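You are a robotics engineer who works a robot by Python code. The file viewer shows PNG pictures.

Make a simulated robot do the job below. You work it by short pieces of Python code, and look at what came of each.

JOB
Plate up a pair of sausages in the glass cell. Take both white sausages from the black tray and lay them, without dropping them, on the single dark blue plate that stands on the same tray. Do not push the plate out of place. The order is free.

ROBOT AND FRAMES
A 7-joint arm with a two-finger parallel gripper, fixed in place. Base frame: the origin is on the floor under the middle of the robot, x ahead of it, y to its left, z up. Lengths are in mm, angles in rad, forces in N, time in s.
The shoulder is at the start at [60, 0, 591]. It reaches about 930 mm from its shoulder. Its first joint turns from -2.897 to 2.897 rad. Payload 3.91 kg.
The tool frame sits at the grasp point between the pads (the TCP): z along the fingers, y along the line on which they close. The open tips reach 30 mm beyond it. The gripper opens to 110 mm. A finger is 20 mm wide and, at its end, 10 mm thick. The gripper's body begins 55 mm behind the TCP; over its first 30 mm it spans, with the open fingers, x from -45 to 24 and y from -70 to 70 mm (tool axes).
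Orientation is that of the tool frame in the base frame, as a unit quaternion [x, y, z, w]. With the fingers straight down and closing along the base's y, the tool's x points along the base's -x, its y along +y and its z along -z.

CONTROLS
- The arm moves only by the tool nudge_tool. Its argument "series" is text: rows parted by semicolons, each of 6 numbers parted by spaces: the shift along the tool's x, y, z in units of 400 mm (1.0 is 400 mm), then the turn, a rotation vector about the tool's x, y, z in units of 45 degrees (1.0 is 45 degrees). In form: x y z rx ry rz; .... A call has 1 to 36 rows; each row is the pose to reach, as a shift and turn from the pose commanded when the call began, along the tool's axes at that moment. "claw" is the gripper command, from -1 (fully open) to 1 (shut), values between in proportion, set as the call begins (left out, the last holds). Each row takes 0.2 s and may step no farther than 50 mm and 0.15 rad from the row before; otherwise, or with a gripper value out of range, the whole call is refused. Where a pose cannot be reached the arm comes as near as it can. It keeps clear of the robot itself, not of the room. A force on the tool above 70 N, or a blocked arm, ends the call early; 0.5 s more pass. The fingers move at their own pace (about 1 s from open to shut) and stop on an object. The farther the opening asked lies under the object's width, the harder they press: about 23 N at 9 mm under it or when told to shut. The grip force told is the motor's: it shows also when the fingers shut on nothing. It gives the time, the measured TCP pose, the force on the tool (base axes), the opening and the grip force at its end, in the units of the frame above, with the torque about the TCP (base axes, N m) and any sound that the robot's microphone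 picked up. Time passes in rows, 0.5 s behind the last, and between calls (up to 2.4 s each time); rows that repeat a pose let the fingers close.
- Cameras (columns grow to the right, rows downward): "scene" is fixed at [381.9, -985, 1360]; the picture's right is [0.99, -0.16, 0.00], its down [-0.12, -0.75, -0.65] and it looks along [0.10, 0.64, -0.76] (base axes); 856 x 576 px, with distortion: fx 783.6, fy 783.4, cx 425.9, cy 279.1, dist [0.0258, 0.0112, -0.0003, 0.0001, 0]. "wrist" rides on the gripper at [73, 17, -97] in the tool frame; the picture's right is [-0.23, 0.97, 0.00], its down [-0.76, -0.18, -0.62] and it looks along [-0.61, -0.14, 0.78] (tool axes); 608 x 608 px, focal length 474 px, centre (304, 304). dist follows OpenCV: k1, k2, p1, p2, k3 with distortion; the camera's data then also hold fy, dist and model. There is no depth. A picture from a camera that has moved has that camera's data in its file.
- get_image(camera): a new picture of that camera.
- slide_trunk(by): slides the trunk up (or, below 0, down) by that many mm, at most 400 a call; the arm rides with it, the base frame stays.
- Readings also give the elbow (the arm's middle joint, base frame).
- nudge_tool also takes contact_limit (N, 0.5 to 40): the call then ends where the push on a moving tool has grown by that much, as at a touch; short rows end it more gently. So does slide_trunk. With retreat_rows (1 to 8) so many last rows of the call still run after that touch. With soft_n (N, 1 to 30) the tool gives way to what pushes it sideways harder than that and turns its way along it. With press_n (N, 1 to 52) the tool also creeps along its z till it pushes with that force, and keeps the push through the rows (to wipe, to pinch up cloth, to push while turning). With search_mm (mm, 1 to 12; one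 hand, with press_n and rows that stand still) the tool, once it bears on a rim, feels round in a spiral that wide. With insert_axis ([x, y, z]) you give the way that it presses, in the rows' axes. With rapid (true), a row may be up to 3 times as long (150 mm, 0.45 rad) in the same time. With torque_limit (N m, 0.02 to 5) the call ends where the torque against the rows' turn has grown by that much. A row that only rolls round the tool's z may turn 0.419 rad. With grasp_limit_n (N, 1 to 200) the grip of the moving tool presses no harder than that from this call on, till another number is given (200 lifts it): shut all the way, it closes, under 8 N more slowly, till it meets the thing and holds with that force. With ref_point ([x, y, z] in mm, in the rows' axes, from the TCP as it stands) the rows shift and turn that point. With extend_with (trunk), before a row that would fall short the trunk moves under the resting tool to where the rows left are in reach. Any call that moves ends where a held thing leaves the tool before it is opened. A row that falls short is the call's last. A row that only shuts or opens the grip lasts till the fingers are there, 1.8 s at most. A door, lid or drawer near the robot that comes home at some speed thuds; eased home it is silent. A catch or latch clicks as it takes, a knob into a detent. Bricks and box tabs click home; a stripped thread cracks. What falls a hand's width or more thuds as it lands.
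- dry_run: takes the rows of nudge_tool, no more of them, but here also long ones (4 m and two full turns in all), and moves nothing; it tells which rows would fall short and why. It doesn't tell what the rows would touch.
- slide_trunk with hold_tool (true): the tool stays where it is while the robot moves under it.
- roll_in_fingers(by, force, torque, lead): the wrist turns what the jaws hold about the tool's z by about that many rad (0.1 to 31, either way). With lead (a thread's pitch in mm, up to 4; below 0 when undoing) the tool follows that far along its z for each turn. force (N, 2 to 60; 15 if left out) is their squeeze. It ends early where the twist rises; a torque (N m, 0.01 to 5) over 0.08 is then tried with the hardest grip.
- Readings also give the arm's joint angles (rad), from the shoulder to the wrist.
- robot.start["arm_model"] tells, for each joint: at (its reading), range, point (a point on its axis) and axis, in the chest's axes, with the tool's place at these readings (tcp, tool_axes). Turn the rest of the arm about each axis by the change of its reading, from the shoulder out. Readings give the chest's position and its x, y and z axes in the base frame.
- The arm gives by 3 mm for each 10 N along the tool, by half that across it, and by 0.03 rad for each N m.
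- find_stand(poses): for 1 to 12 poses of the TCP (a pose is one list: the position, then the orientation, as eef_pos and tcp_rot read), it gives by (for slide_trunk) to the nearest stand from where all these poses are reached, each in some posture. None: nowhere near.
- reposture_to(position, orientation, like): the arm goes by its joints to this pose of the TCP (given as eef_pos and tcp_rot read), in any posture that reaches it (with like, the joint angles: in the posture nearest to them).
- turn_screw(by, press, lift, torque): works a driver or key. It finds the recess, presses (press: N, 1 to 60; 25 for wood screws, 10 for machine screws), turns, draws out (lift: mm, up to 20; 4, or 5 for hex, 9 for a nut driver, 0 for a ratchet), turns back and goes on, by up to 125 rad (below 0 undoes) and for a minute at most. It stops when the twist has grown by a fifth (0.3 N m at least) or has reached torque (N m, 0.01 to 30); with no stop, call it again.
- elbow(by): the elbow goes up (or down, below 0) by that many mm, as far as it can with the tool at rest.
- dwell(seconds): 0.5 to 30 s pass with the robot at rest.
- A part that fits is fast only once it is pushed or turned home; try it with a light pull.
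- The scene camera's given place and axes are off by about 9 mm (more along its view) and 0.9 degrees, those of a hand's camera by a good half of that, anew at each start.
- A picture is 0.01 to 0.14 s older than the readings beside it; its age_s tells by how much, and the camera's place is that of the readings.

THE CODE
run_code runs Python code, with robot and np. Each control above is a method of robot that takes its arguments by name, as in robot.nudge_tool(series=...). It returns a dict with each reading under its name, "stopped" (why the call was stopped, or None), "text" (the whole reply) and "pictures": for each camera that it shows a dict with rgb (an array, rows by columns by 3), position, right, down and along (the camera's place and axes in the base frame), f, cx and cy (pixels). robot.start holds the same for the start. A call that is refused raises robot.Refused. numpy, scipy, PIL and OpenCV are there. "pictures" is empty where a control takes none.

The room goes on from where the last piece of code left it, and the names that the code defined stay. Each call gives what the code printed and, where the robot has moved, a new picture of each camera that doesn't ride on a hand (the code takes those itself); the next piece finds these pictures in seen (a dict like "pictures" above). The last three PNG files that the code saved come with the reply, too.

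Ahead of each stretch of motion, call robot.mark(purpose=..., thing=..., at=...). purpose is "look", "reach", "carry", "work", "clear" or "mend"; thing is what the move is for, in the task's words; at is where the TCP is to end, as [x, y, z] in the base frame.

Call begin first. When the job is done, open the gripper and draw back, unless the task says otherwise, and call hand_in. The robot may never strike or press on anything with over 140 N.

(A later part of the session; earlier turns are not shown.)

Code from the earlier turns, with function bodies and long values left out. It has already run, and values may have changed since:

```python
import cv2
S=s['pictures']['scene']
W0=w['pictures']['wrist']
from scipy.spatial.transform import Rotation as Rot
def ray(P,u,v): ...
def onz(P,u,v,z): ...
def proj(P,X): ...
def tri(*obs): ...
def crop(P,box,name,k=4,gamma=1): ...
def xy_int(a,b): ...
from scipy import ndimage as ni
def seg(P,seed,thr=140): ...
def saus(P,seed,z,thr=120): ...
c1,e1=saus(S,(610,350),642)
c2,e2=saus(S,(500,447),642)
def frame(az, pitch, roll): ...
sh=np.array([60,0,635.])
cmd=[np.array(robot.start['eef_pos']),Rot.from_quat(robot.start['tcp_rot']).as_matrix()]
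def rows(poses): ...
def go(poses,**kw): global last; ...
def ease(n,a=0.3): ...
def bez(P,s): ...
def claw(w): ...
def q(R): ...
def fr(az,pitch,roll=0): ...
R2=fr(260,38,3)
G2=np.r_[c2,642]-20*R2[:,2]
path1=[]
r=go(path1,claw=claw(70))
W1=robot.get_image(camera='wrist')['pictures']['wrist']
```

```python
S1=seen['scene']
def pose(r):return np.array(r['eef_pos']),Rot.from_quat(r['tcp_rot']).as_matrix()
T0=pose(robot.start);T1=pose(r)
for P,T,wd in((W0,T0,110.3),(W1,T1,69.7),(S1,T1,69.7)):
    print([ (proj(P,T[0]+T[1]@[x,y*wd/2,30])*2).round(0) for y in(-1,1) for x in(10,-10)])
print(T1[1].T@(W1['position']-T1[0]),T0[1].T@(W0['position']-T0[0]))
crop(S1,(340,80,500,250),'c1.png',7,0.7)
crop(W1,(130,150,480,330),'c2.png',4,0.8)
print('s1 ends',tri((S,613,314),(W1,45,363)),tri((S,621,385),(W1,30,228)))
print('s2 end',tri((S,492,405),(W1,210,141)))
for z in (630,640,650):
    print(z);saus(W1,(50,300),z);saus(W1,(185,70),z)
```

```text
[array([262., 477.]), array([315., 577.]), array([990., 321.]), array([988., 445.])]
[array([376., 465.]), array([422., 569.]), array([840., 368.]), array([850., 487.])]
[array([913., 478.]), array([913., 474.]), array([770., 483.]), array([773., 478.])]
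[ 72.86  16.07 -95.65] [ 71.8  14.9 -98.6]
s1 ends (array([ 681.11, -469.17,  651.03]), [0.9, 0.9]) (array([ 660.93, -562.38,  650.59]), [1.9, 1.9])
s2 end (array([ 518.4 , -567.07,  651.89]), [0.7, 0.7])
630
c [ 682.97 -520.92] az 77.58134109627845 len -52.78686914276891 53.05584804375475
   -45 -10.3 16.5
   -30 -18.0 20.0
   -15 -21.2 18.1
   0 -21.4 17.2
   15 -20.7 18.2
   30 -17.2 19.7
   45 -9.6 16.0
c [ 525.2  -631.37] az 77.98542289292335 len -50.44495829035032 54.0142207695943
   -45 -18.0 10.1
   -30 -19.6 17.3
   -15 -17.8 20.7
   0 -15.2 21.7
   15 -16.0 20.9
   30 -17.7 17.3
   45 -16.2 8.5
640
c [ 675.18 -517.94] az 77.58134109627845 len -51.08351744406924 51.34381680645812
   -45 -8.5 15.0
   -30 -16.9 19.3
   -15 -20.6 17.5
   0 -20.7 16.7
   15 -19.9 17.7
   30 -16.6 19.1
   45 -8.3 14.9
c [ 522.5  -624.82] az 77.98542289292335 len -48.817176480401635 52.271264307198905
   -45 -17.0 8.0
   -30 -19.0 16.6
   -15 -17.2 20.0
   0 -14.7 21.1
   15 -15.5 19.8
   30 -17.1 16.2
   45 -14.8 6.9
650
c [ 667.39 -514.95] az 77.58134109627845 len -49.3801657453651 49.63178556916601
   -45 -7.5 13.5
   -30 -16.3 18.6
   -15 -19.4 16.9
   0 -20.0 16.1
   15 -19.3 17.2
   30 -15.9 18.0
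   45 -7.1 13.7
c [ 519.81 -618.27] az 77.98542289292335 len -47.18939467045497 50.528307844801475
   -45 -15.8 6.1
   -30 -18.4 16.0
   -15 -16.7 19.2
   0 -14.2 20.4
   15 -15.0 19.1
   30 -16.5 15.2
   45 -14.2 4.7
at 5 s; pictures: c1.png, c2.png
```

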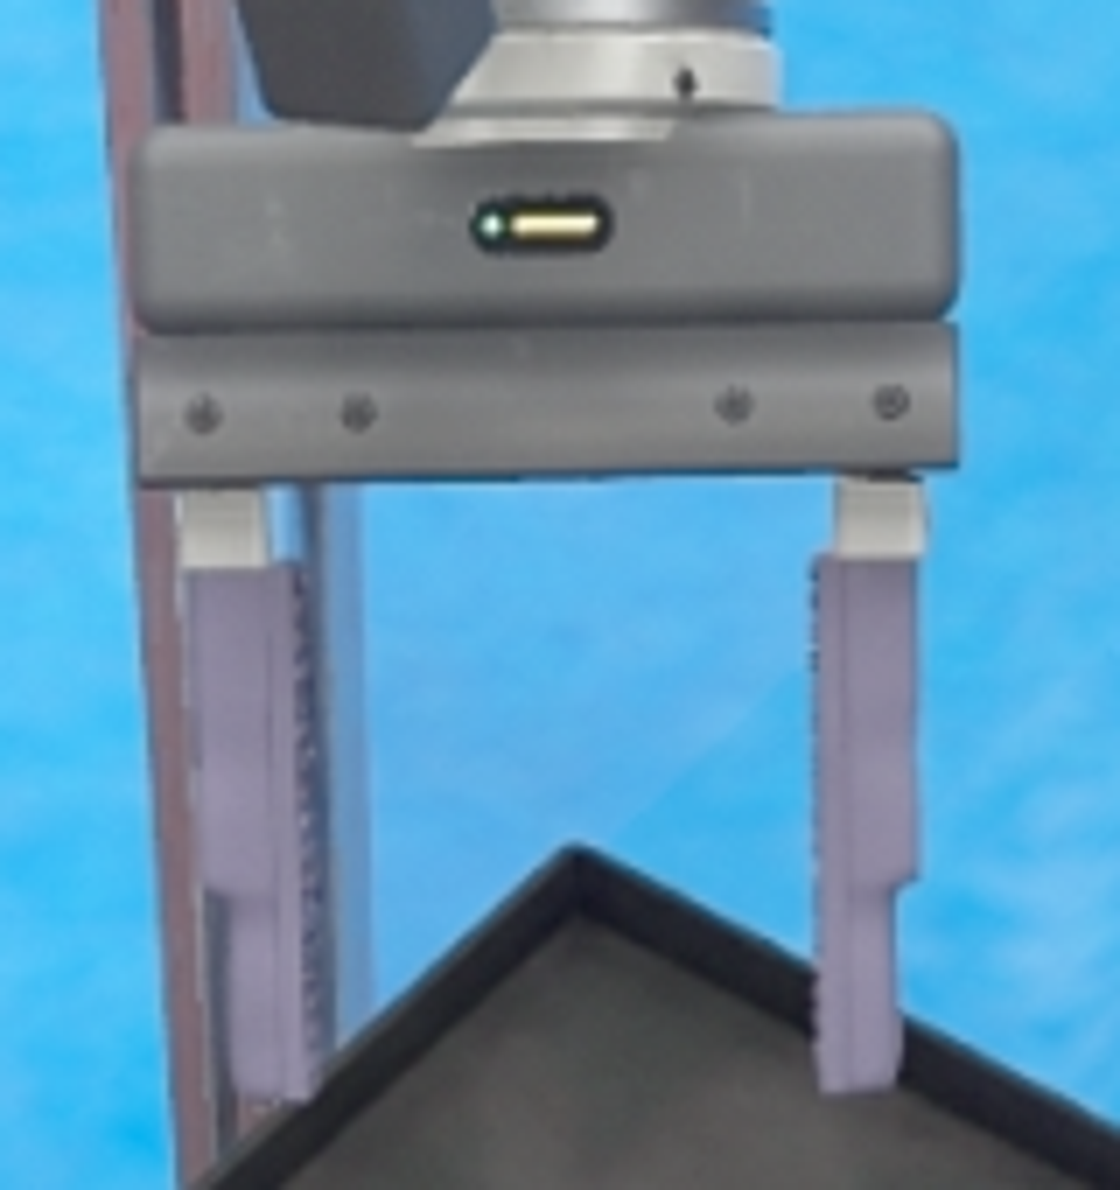

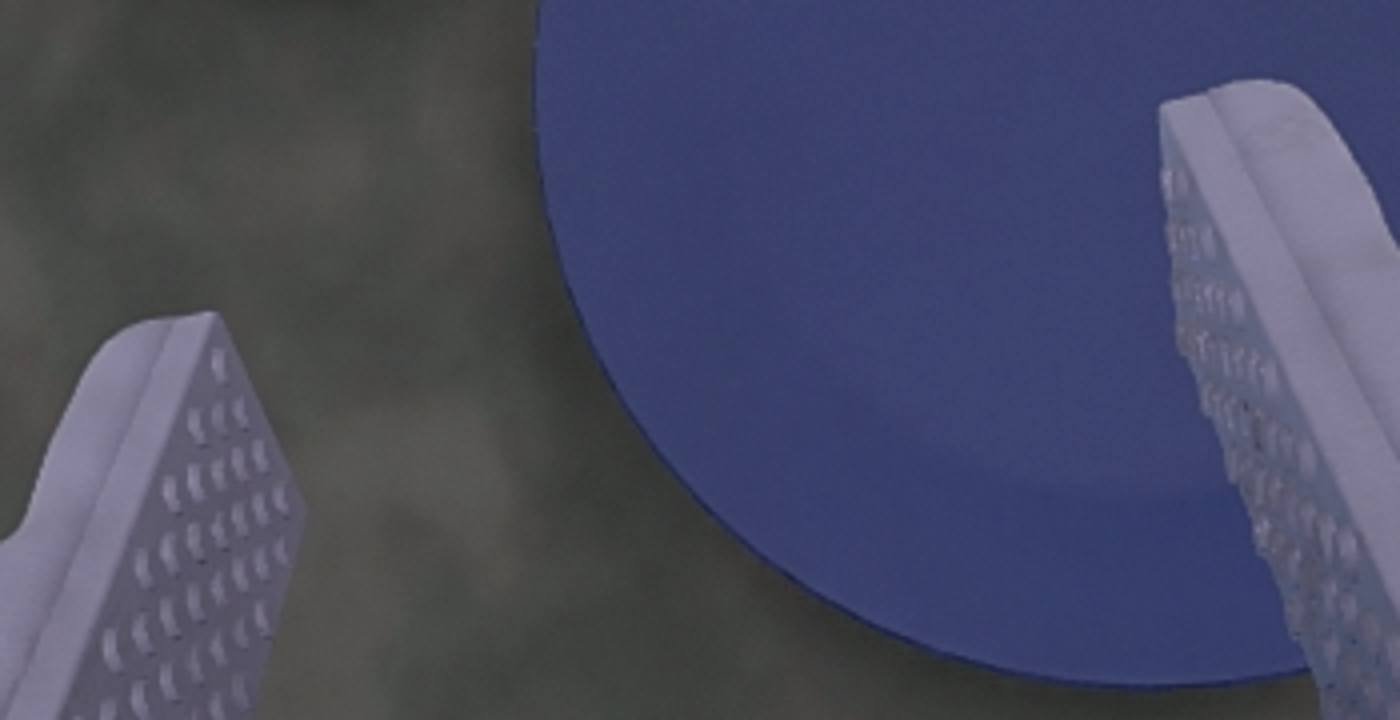

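```python
from scipy.spatial.transform import Slerp
def slerp(Ra,Rb,s):return Slerp([0,1],Rot.from_matrix([Ra,Rb]))(np.clip(s,0,1)).as_matrix()
C1=[cmd[0].copy(),cmd[1].copy()]
R2=fr(261,41,4);G2=np.array([523,-620,648.])-20*R2[:,2]
H2=G2+np.array([6,40,65])
p=[(bez([cmd[0],(505,-520,795),H2],s),slerp(cmd[1],R2,s)) for s in ease(8,0.35)]
t=robot.dry_run(series=rows(p+[(G2,R2)]))['text'];print(t)
if t.startswith('every'):
    robot.mark(purpose='reach',thing='first white sausage',at=[float(v) for v in G2])
    r=go(p);T2=pose(r);C2=[cmd[0].copy(),cmd[1].copy()]
    W2=robot.get_image(camera='wrist')['pictures']['wrist']
    crop(W2,(0,0,608,608),'w2.png',2,0.8)
    print(C1[0],T1[0],C2[0],T2[0])
```

```text
rows 9 max step 76.6 mm 0.005 rad
every row is in reach
rows 8 max step 33.5 mm 0.005 rad
clock: 6.7
eef_pos: [530.8, -569.2, 727.7]
tcp_rot: [-0.598, 0.721, -0.25, -0.246]
force: [-0.7, 0.3, 0.2]
ft_torque: [0.02, -0.02, 0.0]
width: 69.7
grasp_force: 0.1
joint angles: [0.7, 0.853, -0.11, 0.613, -0.487, 1.234, -2.08]
elbow: [290.5, -202.9, 810.3]
joints allow a turn about the tool's z of: [5.236, -0.873]
trunk travel left (down, up): [-146.0, 44.0]
chest position: [1.1, -1.0, 591.3]
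chest axes: [[1.0, 0.0, -0.0026], [0.0, 1.0, 0.0018], [0.0026, -0.0018, 1.0]]
[ 462.5  -436.43  818.18] [ 462.3 -437.3  820.7] [ 530.01 -566.88  728.06] [ 530.8 -569.2  727.7]
at 7 s; pictures: scene, w2.png
```

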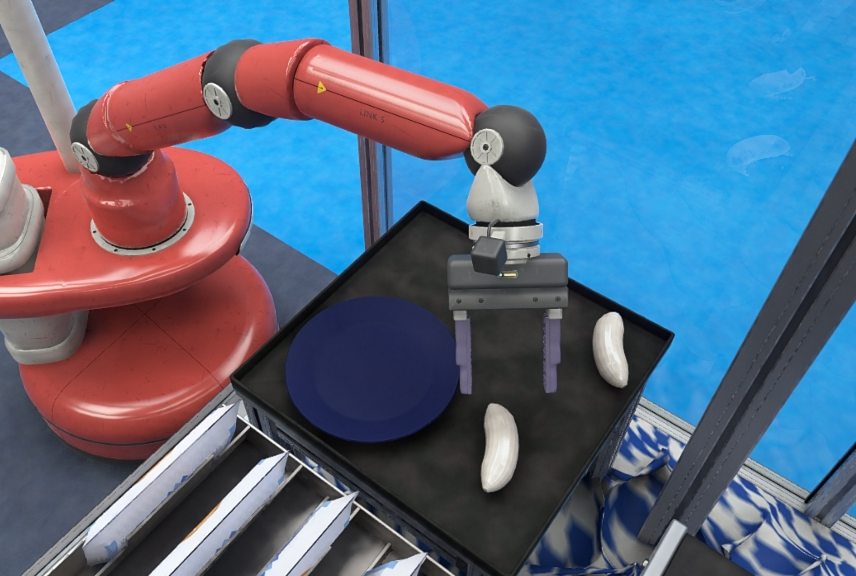

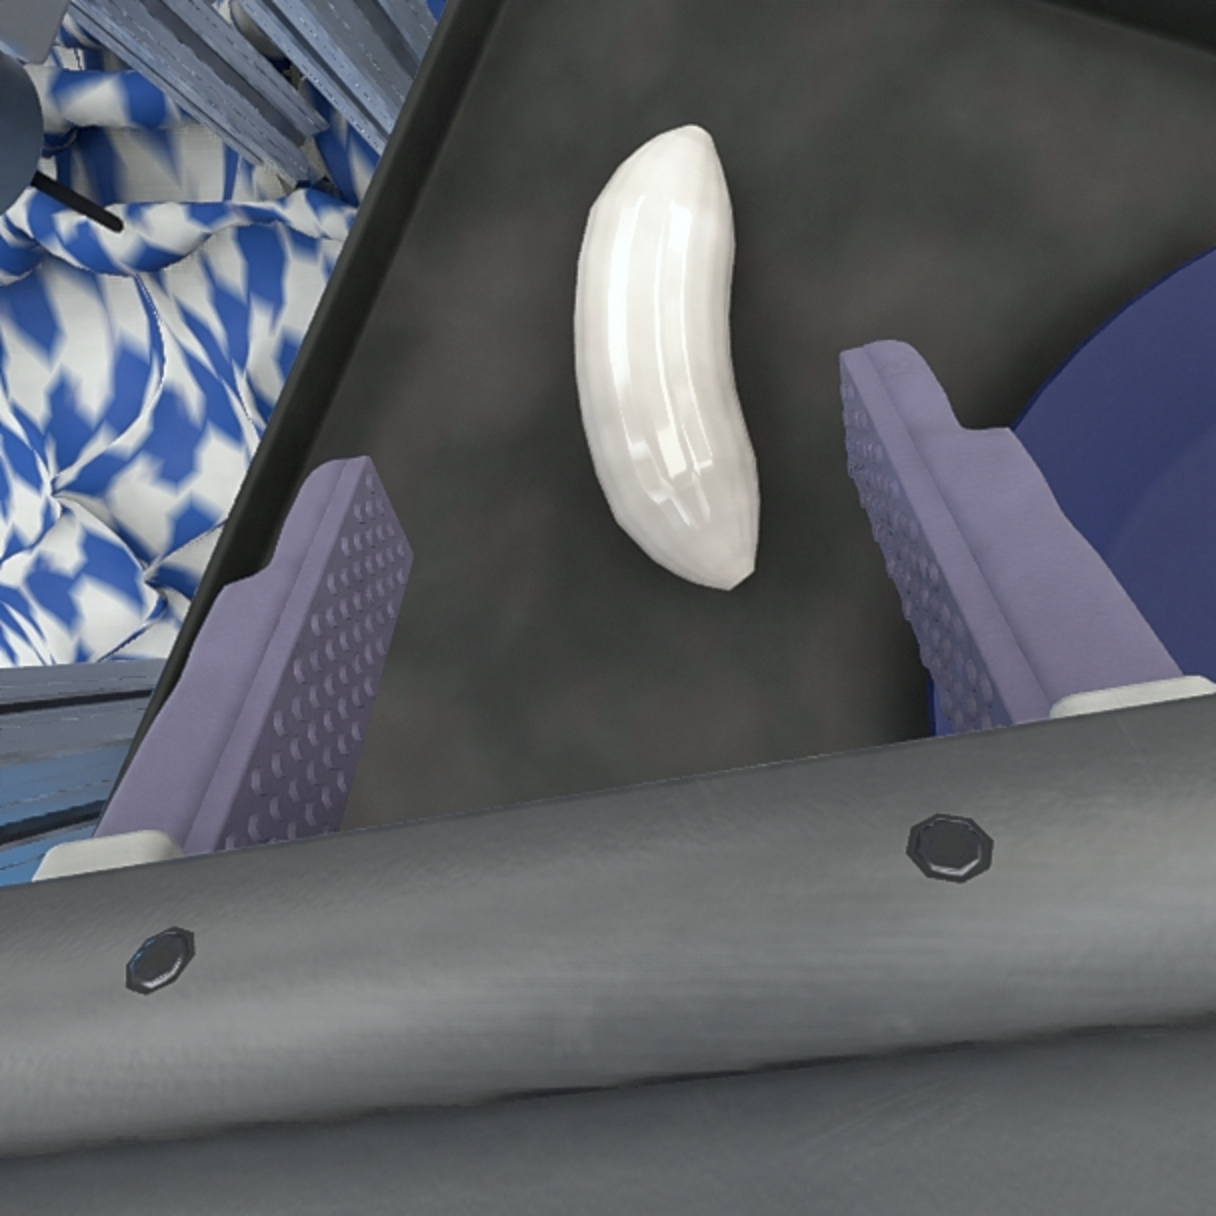

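```python
S2=seen['scene']
print(T2[1].T@(W2['position']-T2[0]),C2[1].T@(W2['position']-C2[0]),C1[1].T@(W1['position']-C1[0]))
print([ (proj(S2,T2[0]+T2[1]@[x,y*69.7/2,30])).round(1) for y in(-1,1) for x in(10,-10)])
print('near end',tri((W2,371,290),(W1,210.5,141.5)),tri((W2,371,290),(S,492,405)))
print('far end',tri((W2,348,64),(S,489,490)))
crop(S2,(440,340,580,500),'c1.png',8,0.7)
for z in(640,648):saus(W2,(330,170),z)
# plate outline
def plate_edge(P,seed):
    a=cv2.GaussianBlur(P['rgb'],(0,0),0.8).astype(int);m=((a[...,2]-a[...,0])>22)&(a[...,2]<135)&(a[...,0]<60)&(a[...,1]<75)
    l,n=ni.label(m);m=ni.binary_fill_holes(l==l[seed[1],seed[0]])
    return max(cv2.findContours(m.astype(np.uint8),cv2.RETR_EXTERNAL,cv2.CHAIN_APPROX_NONE)[0],key=len)[:,0].astype(float)
from scipy.optimize import least_squares
def circ(P,E,z):
    X=np.array([onz(P,u,v,z)[:2] for u,v in E[::3]])
    f=least_squares(lambda p:np.linalg.norm(X-p[:2],axis=1)-p[2],[402,-503,96],loss='cauchy',f_scale=0.7);return f.x
ES=plate_edge(S,(373,369));E1=plate_edge(W1,(400,100))
for z in(635,640,645,650,655):print(z,circ(S,ES,z),circ(W1,E1,z))
```

```text
[ 73.44  16.44 -96.02] [ 74.9   14.88 -94.25] [ 75.3  15.5 -97. ]
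[array([548.6, 395.5]), array([546.4, 389.5]), array([476. , 397.7]), array([475.7, 391.7])]
near end (array([ 519.98, -570.72,  644.38]), [1.0, 1.0]) (array([ 517.61, -570.2 ,  656.75]), [0.8, 0.8])
far end (array([ 495.37, -660.97,  654.32]), [0.9, 0.9])
c [ 518.76 -623.3 ] az 76.16763770165626 len -50.92385189208566 51.87931221687967
   -45 -15.2 7.4
   -30 -17.4 16.3
   -15 -16.0 19.7
   0 -14.0 20.5
   15 -15.3 19.5
   30 -17.0 16.3
   45 -15.1 6.8
c [ 518.34 -620.78] az 76.16763770165626 len -48.95578032137933 49.87431464327817
   -45 -14.4 5.6
   -30 -16.7 15.6
   -15 -15.5 18.4
   0 -13.5 19.7
   15 -14.7 18.8
   30 -16.3 15.3
   45 -14.0 4.2
635 [ 400.7  -484.28   97.41] [ 401.55 -508.89   99.48]
640 [ 400.57 -487.73   96.74] [ 402.21 -507.57   97.85]
645 [ 400.44 -491.18   96.07] [ 402.87 -506.25   96.22]
650 [ 400.31 -494.64   95.39] [ 403.52 -504.93   94.59]
655 [ 400.18 -498.09   94.72] [ 404.18 -503.61   92.96]
at 7 s; pictures: c1.png
```

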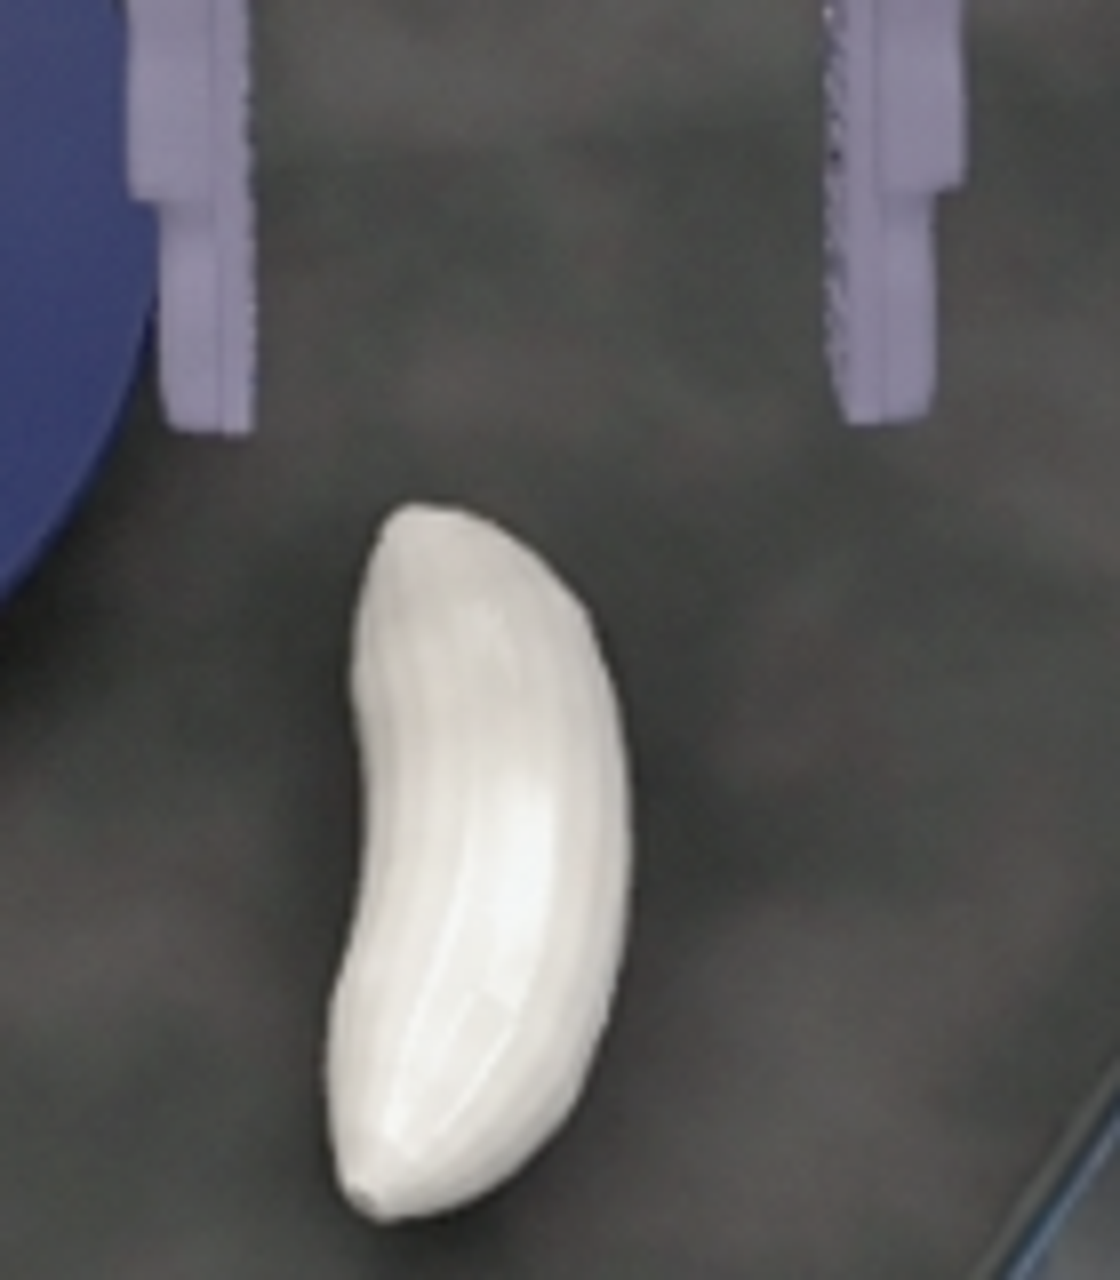

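```python
def adj(P,dp,dr):
    Q=dict(P);M=Rot.from_rotvec(dr).as_matrix();Q['position']=P['position']+dp
    for k in('right','down','along'):Q[k]=M@P[k]
    return Q
Ts=[T0,T1,T2];Ws=[W0,W1,W2]
Mw=Rot.from_matrix([T[1].T@np.c_[W['right'],W['down'],W['along']] for T,W in zip(Ts,Ws)]).mean().as_matrix()
def wcam(T,dp,dr):
    M=T[1]@Rot.from_rotvec(dr).as_matrix()@Mw
    return dict(position=T[0]+T[1]@(np.array([73,16.7,-97])+dp),right=M[:,0],down=M[:,1],along=M[:,2],f=474.1,cx=304.,cy=304.)
def cen(P,seed):
    v,u=np.nonzero(seg(P,seed,120));return np.array([u.mean(),v.mean()])+.5
cS1,cS2,cW11,cW22=cen(S,(610,350)),cen(S,(500,447)),cen(W1,(50,300)),cen(W2,(330,170))
E2=np.array([(1215,248),(1150,284),(1100,322),(1050,374),(1015,426)])/2
def unpack(x):
    Sc=adj(S,x[0:3],x[3:6]);TT=[(T[0]+x[12+6*i:15+6*i],Rot.from_rotvec(x[15+6*i:18+6*i]).as_matrix()@T[1]) for i,T in enumerate(Ts)]
    return Sc,TT,[wcam(T,x[6:9],x[9:12]) for T in TT]
def res(x):
    Sc,TT,Wc=unpack(x);o=[x[0:3]/6,x[3:6]/.009,x[6:9]/3,x[9:12]/.005]
    for i in range(3):o+=[x[12+6*i:15+6*i]/1.2,x[15+6*i:18+6*i]/.003]
    tip=lambda i,a,b:TT[i][0]+TT[i][1]@[a,b,30]
    for i,a,b,uv in[(0,10,-55.15,(247,481)),(0,-10,-55.15,(299,580)),(0,10,55.15,(985,321)),(0,-10,55.15,(984,441)),(1,10,-34.85,(367,456)),(1,-10,-34.85,(413,557)),(1,10,34.85,(839,352)),(1,-10,34.85,(848,472))]:
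        o.append((proj(Wc[i],tip(i,a,b))-np.array(uv)/2)/2)
    for i,b,uv in[(1,-34.85,(457,236)),(1,34.85,(384,237.5)),(2,-34.85,(545.7,392.9)),(2,34.85,(471.6,394.3))]:
        o.append((proj(Sc,tip(i,10,b))-uv)/.7)
    A,B,N,K=x[30:33],x[33:36],x[36:39],x[39:42];pc=x[42:46]
    o+=[(proj(Sc,A)-cS1)/.7,(proj(Wc[1],A)-cW11)/1.5,(proj(Sc,B)-cS2)/.7,(proj(Wc[2],B)-cW22)/1.5,
        (proj(Wc[2],N)-(371,290))/1.5,(proj(Wc[1],N)-(210.5,141.5))/1.5,(proj(Sc,N)-(491,404.5))/1.5,
        (proj(Sc,K)-(422,200.7))/1,(proj(Wc[0],K)-(149.5,268.5))/1.5]
    for P,E,sg in((Sc,ES[::25]+.5,1.5),(Wc[1],np.array([e for e in E1[::30] if e[1]<160 or e[0]<400])+.5,1),(Wc[2],E2,1)):
        o.append(np.array([np.linalg.norm(onz(P,u,v,pc[2])[:2]-pc[:2])-pc[3] for u,v in E])/sg)
    return np.concatenate(o)
x0=np.r_[np.zeros(30),667,-515,646,519,-620,646,520,-570,646,490,-248,645,402,-505,648,96]
f=least_squares(res,x0,x_scale='jac',loss='soft_l1');X=f.x
sd=np.sqrt(np.diag(np.linalg.inv(f.jac.T@f.jac)))
print(f.cost,X[:3],np.degrees(X[3:6]),X[6:9],np.degrees(X[9:12]));print(X[12:30].reshape(3,6));print(X[30:42].reshape(4,3),X[42:],sd[30:])
Sc,TT,Wc=unpack(X)
# rim height above the tray floor at the inner corner
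top=onz(Sc,340+577/7,80+857/7,X[41]);print(top,[(z,proj(Sc,[top[0],top[1],z])) for z in(620,625,630,635)],80+912/7)
```

```text
10.513120683826067 [ 2.83  3.36 -2.69] [-0.5  -0.51  0.82] [-2.03 -0.99  1.13] [-0.23 -0.18 -0.02]
[[ 0.63  0.16  0.25 -0.   -0.    0.  ]
 [-0.13 -1.86  0.07 -0.    0.   -0.  ]
 [-0.59  0.93 -0.22  0.   -0.   -0.  ]]
[[ 665.6  -515.14  647.54]
 [ 518.32 -617.39  646.18]
 [ 518.91 -567.89  647.25]
 [ 491.06 -247.23  637.86]] [ 402.71 -503.14  650.59   94.12] [2.11 2.03 2.81 1.33 1.65 2.05 1.27 1.65 2.63 2.31 2.52 3.06 1.22 1.76
 2.01 0.61]
[ 492.01 -250.    637.86] [(620, array([422.37, 212.11])), (625, array([422.39, 209.42])), (630, array([422.41, 206.72])), (635, array([422.44, 203.99]))] 210.28571428571428
at 7 s; pictures: none, as the robot has not moved
```

```python
def grasp_pose(c,R,fwd=5,zt=641.5):
    h=R[:,0].copy();h[2]=0;h=np.cross(R[:,1],[0,0,-1]);h/=np.linalg.norm(h)
    # stay in the mid plane of the fingers through c
    u=np.cross(R[:,1],h);u*=np.sign(u[2])
    tipc=c+fwd*h+u*(zt-c[2])/u[2]
    return tipc-30*R[:,2]
def lowest(p,R,w):return min((p+R@[a,b*(w/2+10),30])[2] for a in(10,-10) for b in(1,-1))
M2=np.array([521.2,-619,646.5]);G2=grasp_pose(M2,R2);print(G2,R2.T@(M2-G2),lowest(G2,R2,58))
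p=[(bez([cmd[0],G2+[2,12,30],G2],s),R2) for s in ease(12,0.15)]
robot.mark(purpose='reach',thing='first white sausage',at=[float(v) for v in G2])
r=go(p,claw=claw(58),contact_limit=4);T3=pose(r)
W3=robot.get_image(camera='wrist')['pictures']['wrist'];crop(W3,(0,0,608,608),'w3.png',2,0.8)
```

```text
[ 522.28 -604.31  664.09] [-0.49 -0.   22.94] 632.2348885022861
rows 12 max step 8.0 mm 0.000 rad
clock: 10.2
eef_pos: [522.0, -607.0, 664.4]
tcp_rot: [-0.598, 0.721, -0.249, -0.246]
force: [0.7, -0.2, 1.0]
ft_torque: [-0.02, 0.02, 0.03]
width: 57.7
grasp_force: 0.0
joint angles: [0.747, 0.922, -0.113, 0.661, -0.485, 1.107, -2.061]
elbow: [292.8, -219.7, 788.5]
joints allow a turn about the tool's z of: [5.411, -1.047]
trunk travel left (down, up): [-146.0, 44.0]
chest position: [1.1, -1.2, 591.3]
chest axes: [[1.0, 0.0, -0.0025], [0.0, 1.0, 0.002], [0.0025, -0.002, 1.0]]
at 10 s; pictures: scene, w3.png
```

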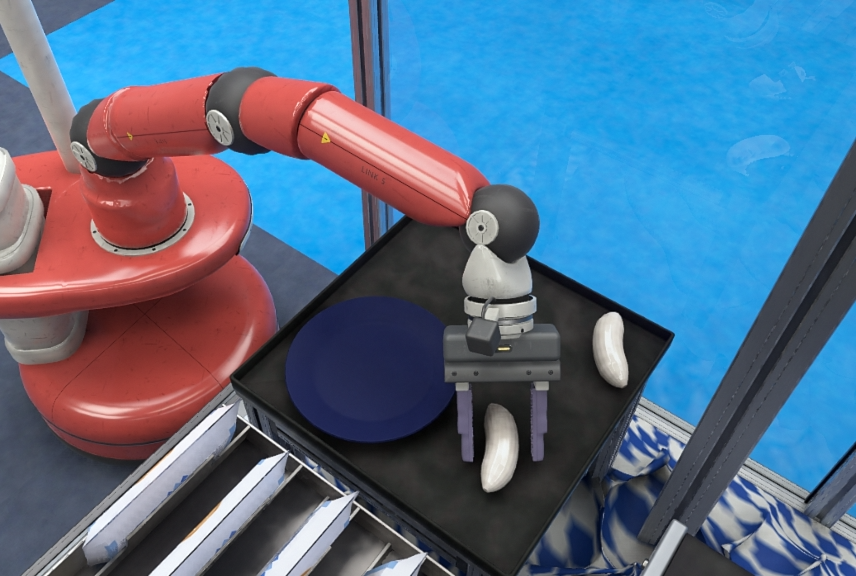

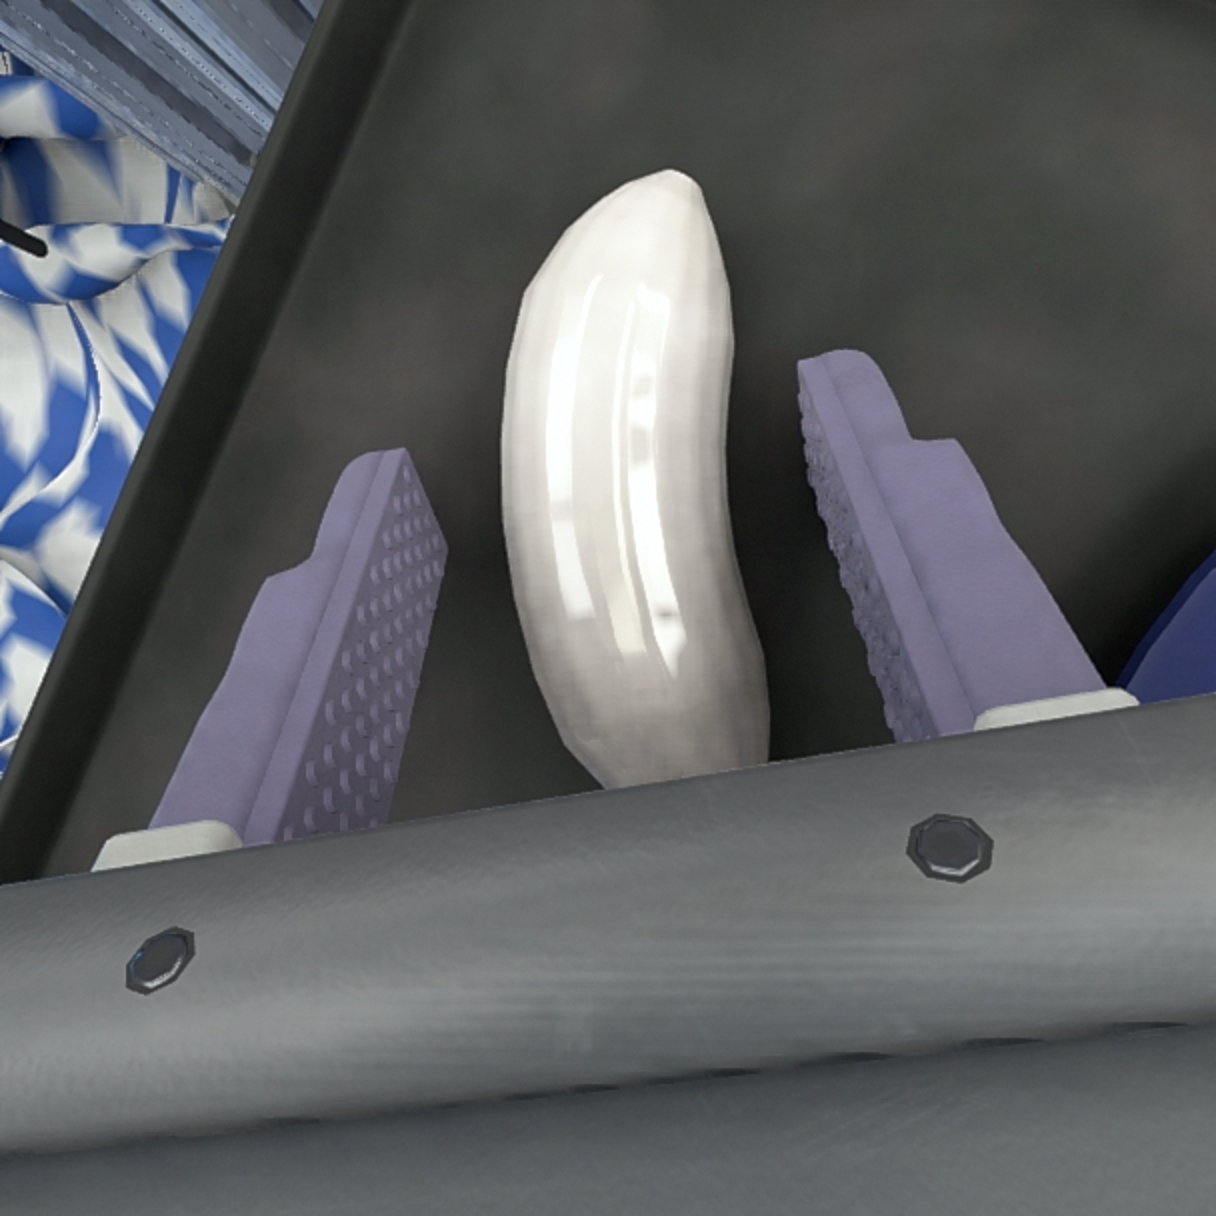

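```python
W2c=wcam(T2,X[6:9],X[9:12]);W2c['rgb']=W2['rgb'];W3c=wcam(T3,X[6:9],X[9:12]);W3c['rgb']=W3['rgb']
def midw(P,seed,z,c,e):
    m=seg(P,seed,125);v,u=np.nonzero(m)
    D=P['along']+np.outer((u+.5-304)/474.1,P['right'])+np.outer((v+.5-304)/474.1,P['down'])
    Y=(P['position']+D*((z-P['position'][2])/D[:,2])[:,None])[:,:2]-c
    a=Y@e;b=Y@[e[1],-e[0]]
    return np.mean([np.ptp(b[abs(a-t)<1]) for t in range(-20,1,4)])
ds=[]
for z in(636,641,646,651,656):
    a,b=midw(W2c,(330,170),z,M2[:2],e2),midw(W3c,(310,220),z,M2[:2],e2);print(z,a,b);ds.append(a-b)
zz=np.interp(0,ds,[636,641,646,651,656]);print(zz)
if zz>642:
    robot.mark(purpose='reach',thing='first white sausage',at=[float(v) for v in G2])
    r=go([(G2,R2)],claw=1,grasp_limit_n=14);T4=pose(r)
    W4=robot.get_image(camera='wrist')['pictures']['wrist'];crop(W4,(0,0,608,608),'w4.png',2,0.8)
```

```text
636 34.55006986516481 34.60341709257275
641 33.80521049756979 33.40344097156409
646 33.001496039214906 32.317666270449806
651 32.3177380929296 31.288913430838036
656 31.524183947618898 30.09493461297463
636.5860828788196
at 10 s; pictures: none, as the robot has not moved
```

```python
S3=robot.get_image(camera='scene')['pictures']['scene']
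crop(S3,(440,380,570,500),'c1.png',9,0.7)
print([ (proj(Sc,T3[0]+T3[1]@[x,y*57.7/2,30])).round(1) for y in(-1,1) for x in(10,-10)])
def contour(P,seed,thr=125,k=4):
    g=cv2.resize(P['rgb'].min(2),None,fx=k,fy=k,interpolation=cv2.INTER_CUBIC)
    l,n=ni.label(g>thr);m=ni.binary_fill_holes(l==l[seed[1]*k,seed[0]*k])
    return (max(cv2.findContours(m.astype(np.uint8),cv2.RETR_EXTERNAL,cv2.CHAIN_APPROX_NONE)[0],key=len)[:,0]+.5)/k
def back(P,E,z):
    D=P['along']+np.outer((E[:,0]-304)/474.1,P['right'])+np.outer((E[:,1]-304)/474.1,P['down'])
    return (P['position']+D*((z-P['position'][2])/D[:,2])[:,None])[:,:2]
from scipy.spatial import cKDTree
Ea=contour(W2,(330,170),135);Eb=contour(W3,(310,220),125);Eb=Eb[Eb[:,1]<310][::4]
for z in range(632,656,3):
    t=cKDTree(back(W2c,Ea,z));B=back(W3c,Eb,z)
    g=least_squares(lambda d:t.query(B+d)[0],[0.3,0.3],diff_step=.1);print(z,g.x,np.sqrt(np.mean(g.fun**2)))
print(tri((W3c,337,86),(Sc,486.5,490.5)),tri((W2c,348,64),(Sc,486.5,490.5)))
```

```text
[array([532.4, 461.7]), array([530.7, 454.1]), array([473.8, 462. ]), array([473.6, 454.4])]
632 [-1.34 -1.95] 1.4815435717196508
635 [-1.16 -1.89] 1.4571395266317344
638 [-0.97 -1.75] 1.4398158032448478
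641 [-0.79 -1.63] 1.4291565527959555
644 [-0.61 -1.53] 1.4257240918977354
647 [-0.42 -1.38] 1.4281920695267312
650 [-0.23 -1.25] 1.4379648214267884
653 [-0.07 -1.18] 1.4548512287917894
(array([ 496.76, -661.19,  647.69]), [0.0, 0.0]) (array([ 496.65, -661.47,  648.33]), [0.0, 0.0])
at 10 s; pictures: c1.png
```

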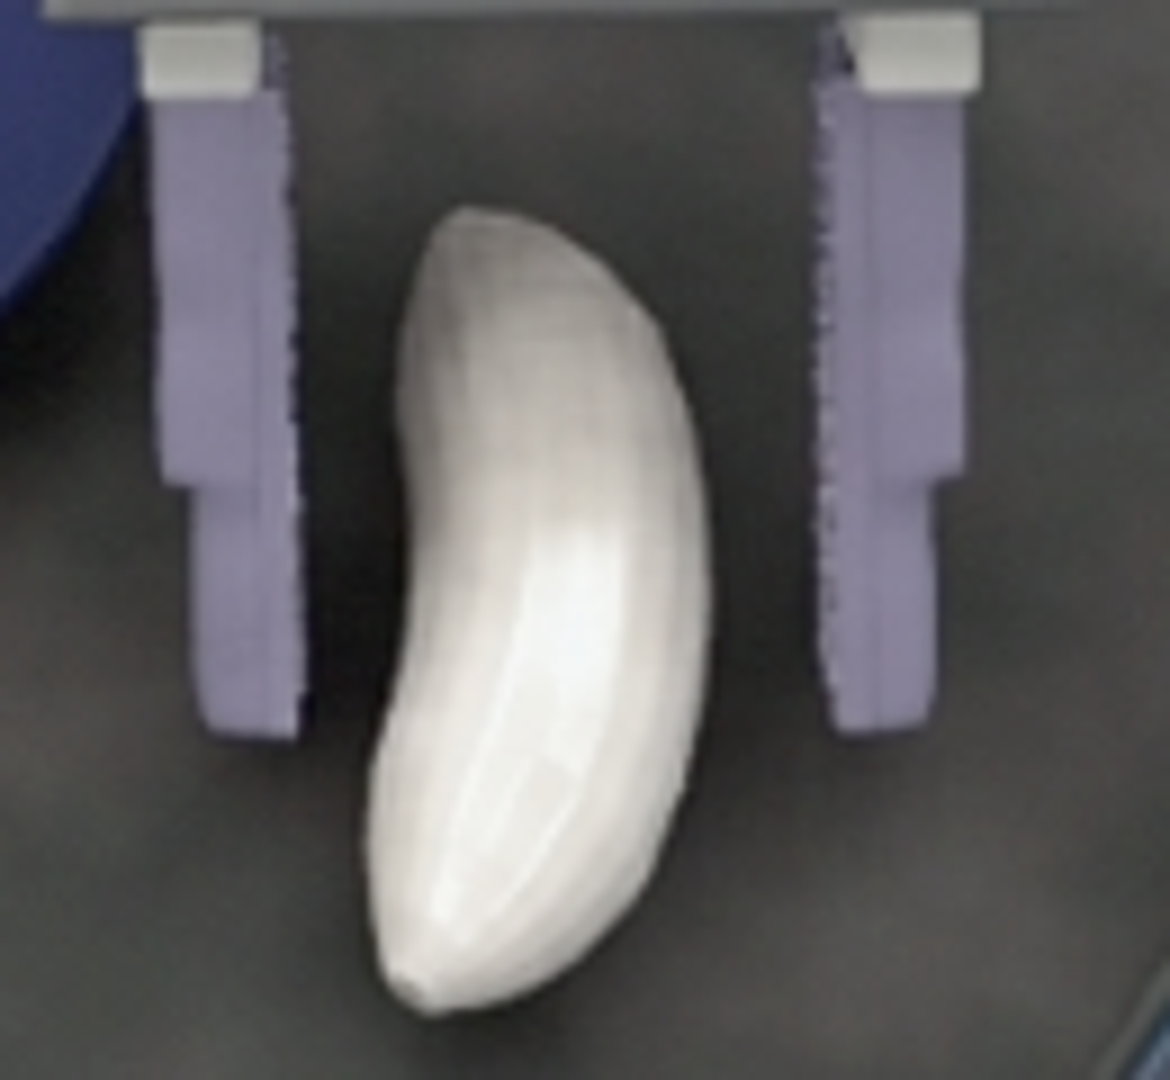

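```python
robot.mark(purpose='reach',thing='first white sausage',at=[float(v) for v in G2])
r=go([(G2,R2)],claw=1,grasp_limit_n=14);T4=pose(r)
W4=robot.get_image(camera='wrist')['pictures']['wrist'];crop(W4,(0,0,608,608),'w4.png',2,0.8)
# plate well: edge points in scene and wrist pictures
wS=np.array([(200+333/3,160+630/3),(200+703/3,160+630/3),(200+530/3,160+485/3),(200+520/3,160+783/3)])
wW=np.array([(1060,320),(830,543),(830,121),(622,340)])/2
for z in(630,635,640,645):print(z,circ(Sc,np.repeat(wS,3,0),z),circ(Wc[1],np.repeat(wW,3,0),z))
```

```text
rows 1 max step 0.0 mm 0.000 rad
clock: 11.9
eef_pos: [522.3, -606.6, 664.6]
tcp_rot: [-0.598, 0.721, -0.252, -0.245]
force: [-0.4, 0.4, 1.3]
mean force: [-0.01, 0.13, 0.48]
ft_torque: [0.0, 0.03, 0.01]
width: 19.7
grasp_force: 8.8
joint angles: [0.745, 0.916, -0.115, 0.674, -0.487, 1.096, -2.054]
elbow: [291.5, -221.9, 790.0]
joints allow a turn about the tool's z of: [5.411, -1.047]
trunk travel left (down, up): [-146.0, 44.0]
chest position: [1.0, -1.1, 591.3]
chest axes: [[1.0, 0.0, -0.0024], [0.0, 1.0, 0.0018], [0.0024, -0.0018, 1.0]]
630 [ 401.94 -497.65   68.  ] [ 401.03 -507.18   67.3 ]
635 [ 402.48 -496.1    67.63] [ 401.7  -505.91   66.21]
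640 [ 401.7  -504.3    67.06] [ 402.36 -504.64   65.12]
645 [ 399.66 -504.99   64.35] [ 403.03 -503.37   64.04]
at 12 s; pictures: scene, w4.png
```

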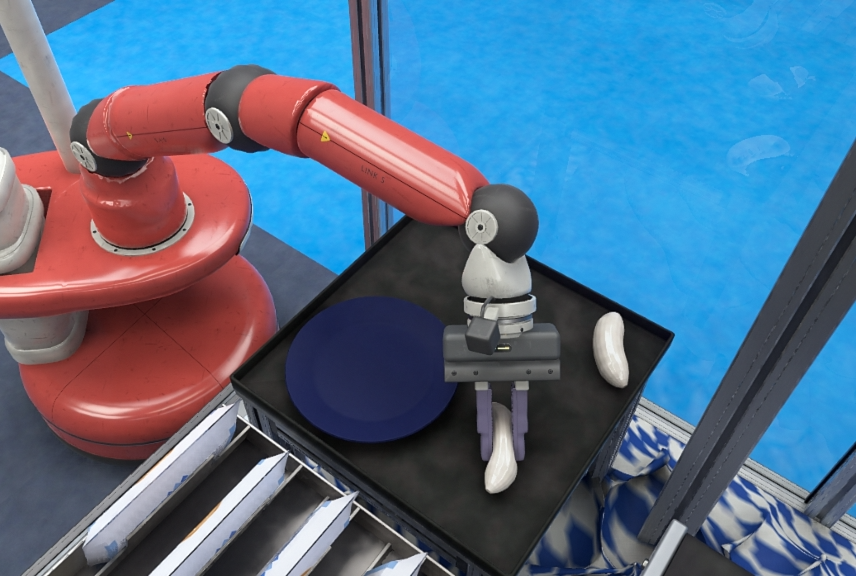

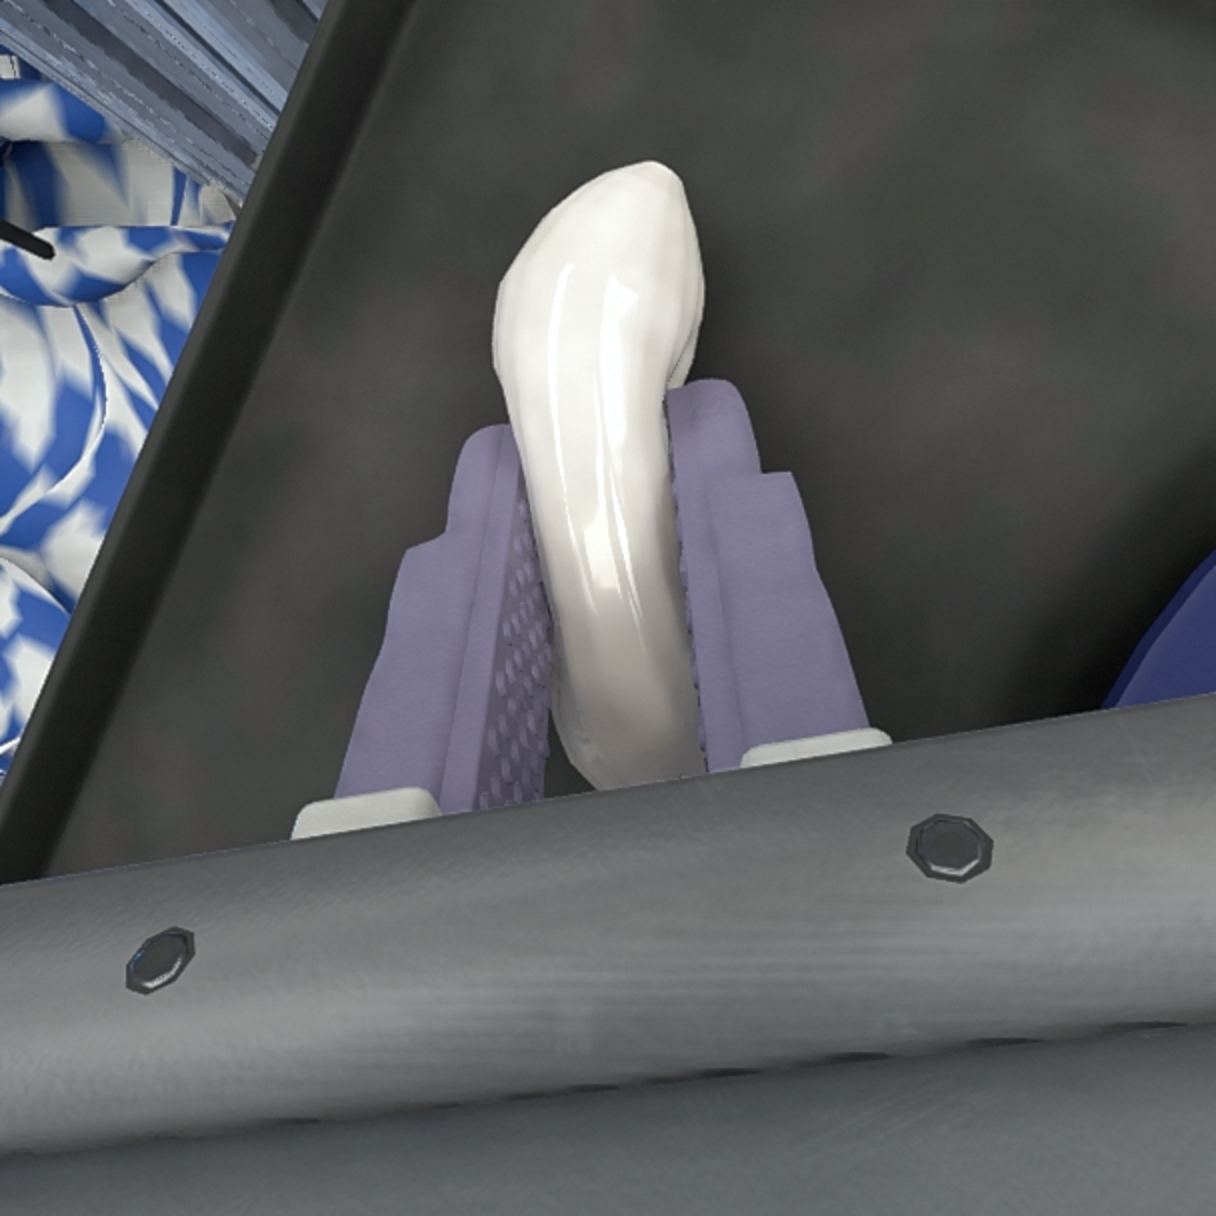

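```python
robot.mark(purpose='mend',thing='first white sausage',at=[float(v) for v in G2])
r=go([(G2,R2)],claw=claw(24),grasp_limit_n=8);T4=pose(r)
W4=robot.get_image(camera='wrist')['pictures']['wrist'];crop(W4,(0,0,608,608),'w4.png',2,0.8)
```

```text
rows 1 max step 0.0 mm 0.000 rad
clock: 12.6
eef_pos: [522.3, -606.8, 664.0]
tcp_rot: [-0.598, 0.72, -0.252, -0.245]
force: [-0.7, 0.0, 0.4]
mean force: [-0.26, 0.15, 0.88]
ft_torque: [-0.03, -0.01, -0.01]
width: 24.9
grasp_force: 2.6
joint angles: [0.745, 0.918, -0.115, 0.67, -0.487, 1.098, -2.056]
elbow: [290.6, -222.2, 787.2]
joints allow a turn about the tool's z of: [5.411, -1.047]
trunk travel left (down, up): [-146.0, 44.0]
chest position: [1.0, -1.1, 591.3]
chest axes: [[1.0, 0.0, -0.0024], [0.0, 1.0, 0.0018], [0.0024, -0.0018, 1.0]]
at 13 s; pictures: scene, w4.png
```

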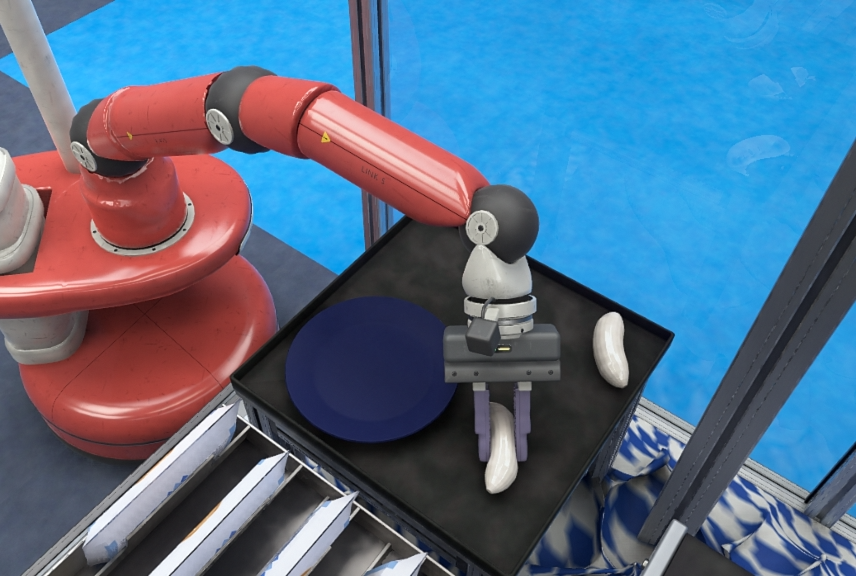

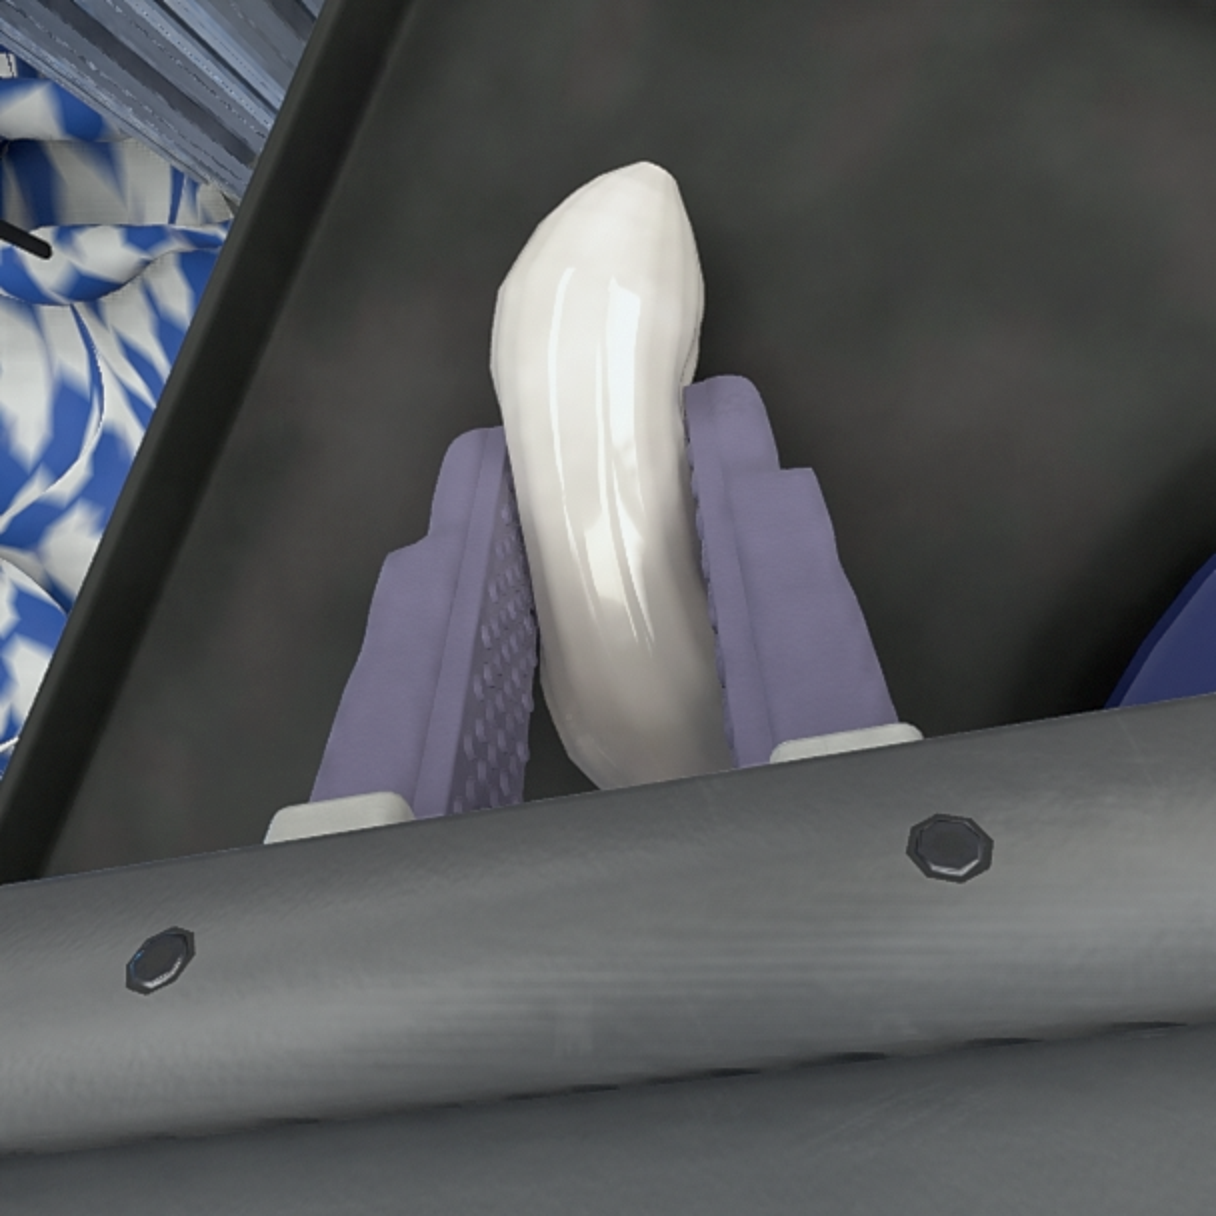

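```python
PC=np.array([402.5,-503.5]);n2=-R2[:2,1]/np.linalg.norm(R2[:2,1])
P2=G2+np.r_[PC+31*n2-M2[:2],9];print(P2)
robot.mark(purpose='carry',thing='first white sausage',at=[float(v) for v in P2])
r=go([(G2+s*np.array([-2,3,22]),R2) for s in ease(5,0.4)]);T5=pose(r)
W5=robot.get_image(camera='wrist')['pictures']['wrist'];crop(W5,(0,0,608,608),'w5.png',2,0.8)
```

```text
[ 434.2  -493.66  673.09]
rows 5 max step 7.4 mm 0.000 rad
clock: 13.7
eef_pos: [519.9, -602.4, 688.0]
tcp_rot: [-0.598, 0.72, -0.252, -0.245]
force: [0.5, 0.0, -0.5]
ft_torque: [-0.03, -0.01, -0.02]
width: 24.9
grasp_force: 2.6
joint angles: [0.749, 0.909, -0.108, 0.625, -0.48, 1.147, -2.084]
elbow: [291.3, -218.3, 791.1]
joints allow a turn about the tool's z of: [5.411, -0.873]
trunk travel left (down, up): [-146.0, 44.0]
chest position: [1.0, -1.2, 591.3]
chest axes: [[1.0, 0.0, -0.0024], [0.0, 1.0, 0.002], [0.0024, -0.002, 1.0]]
at 14 s; pictures: scene, w5.png
```

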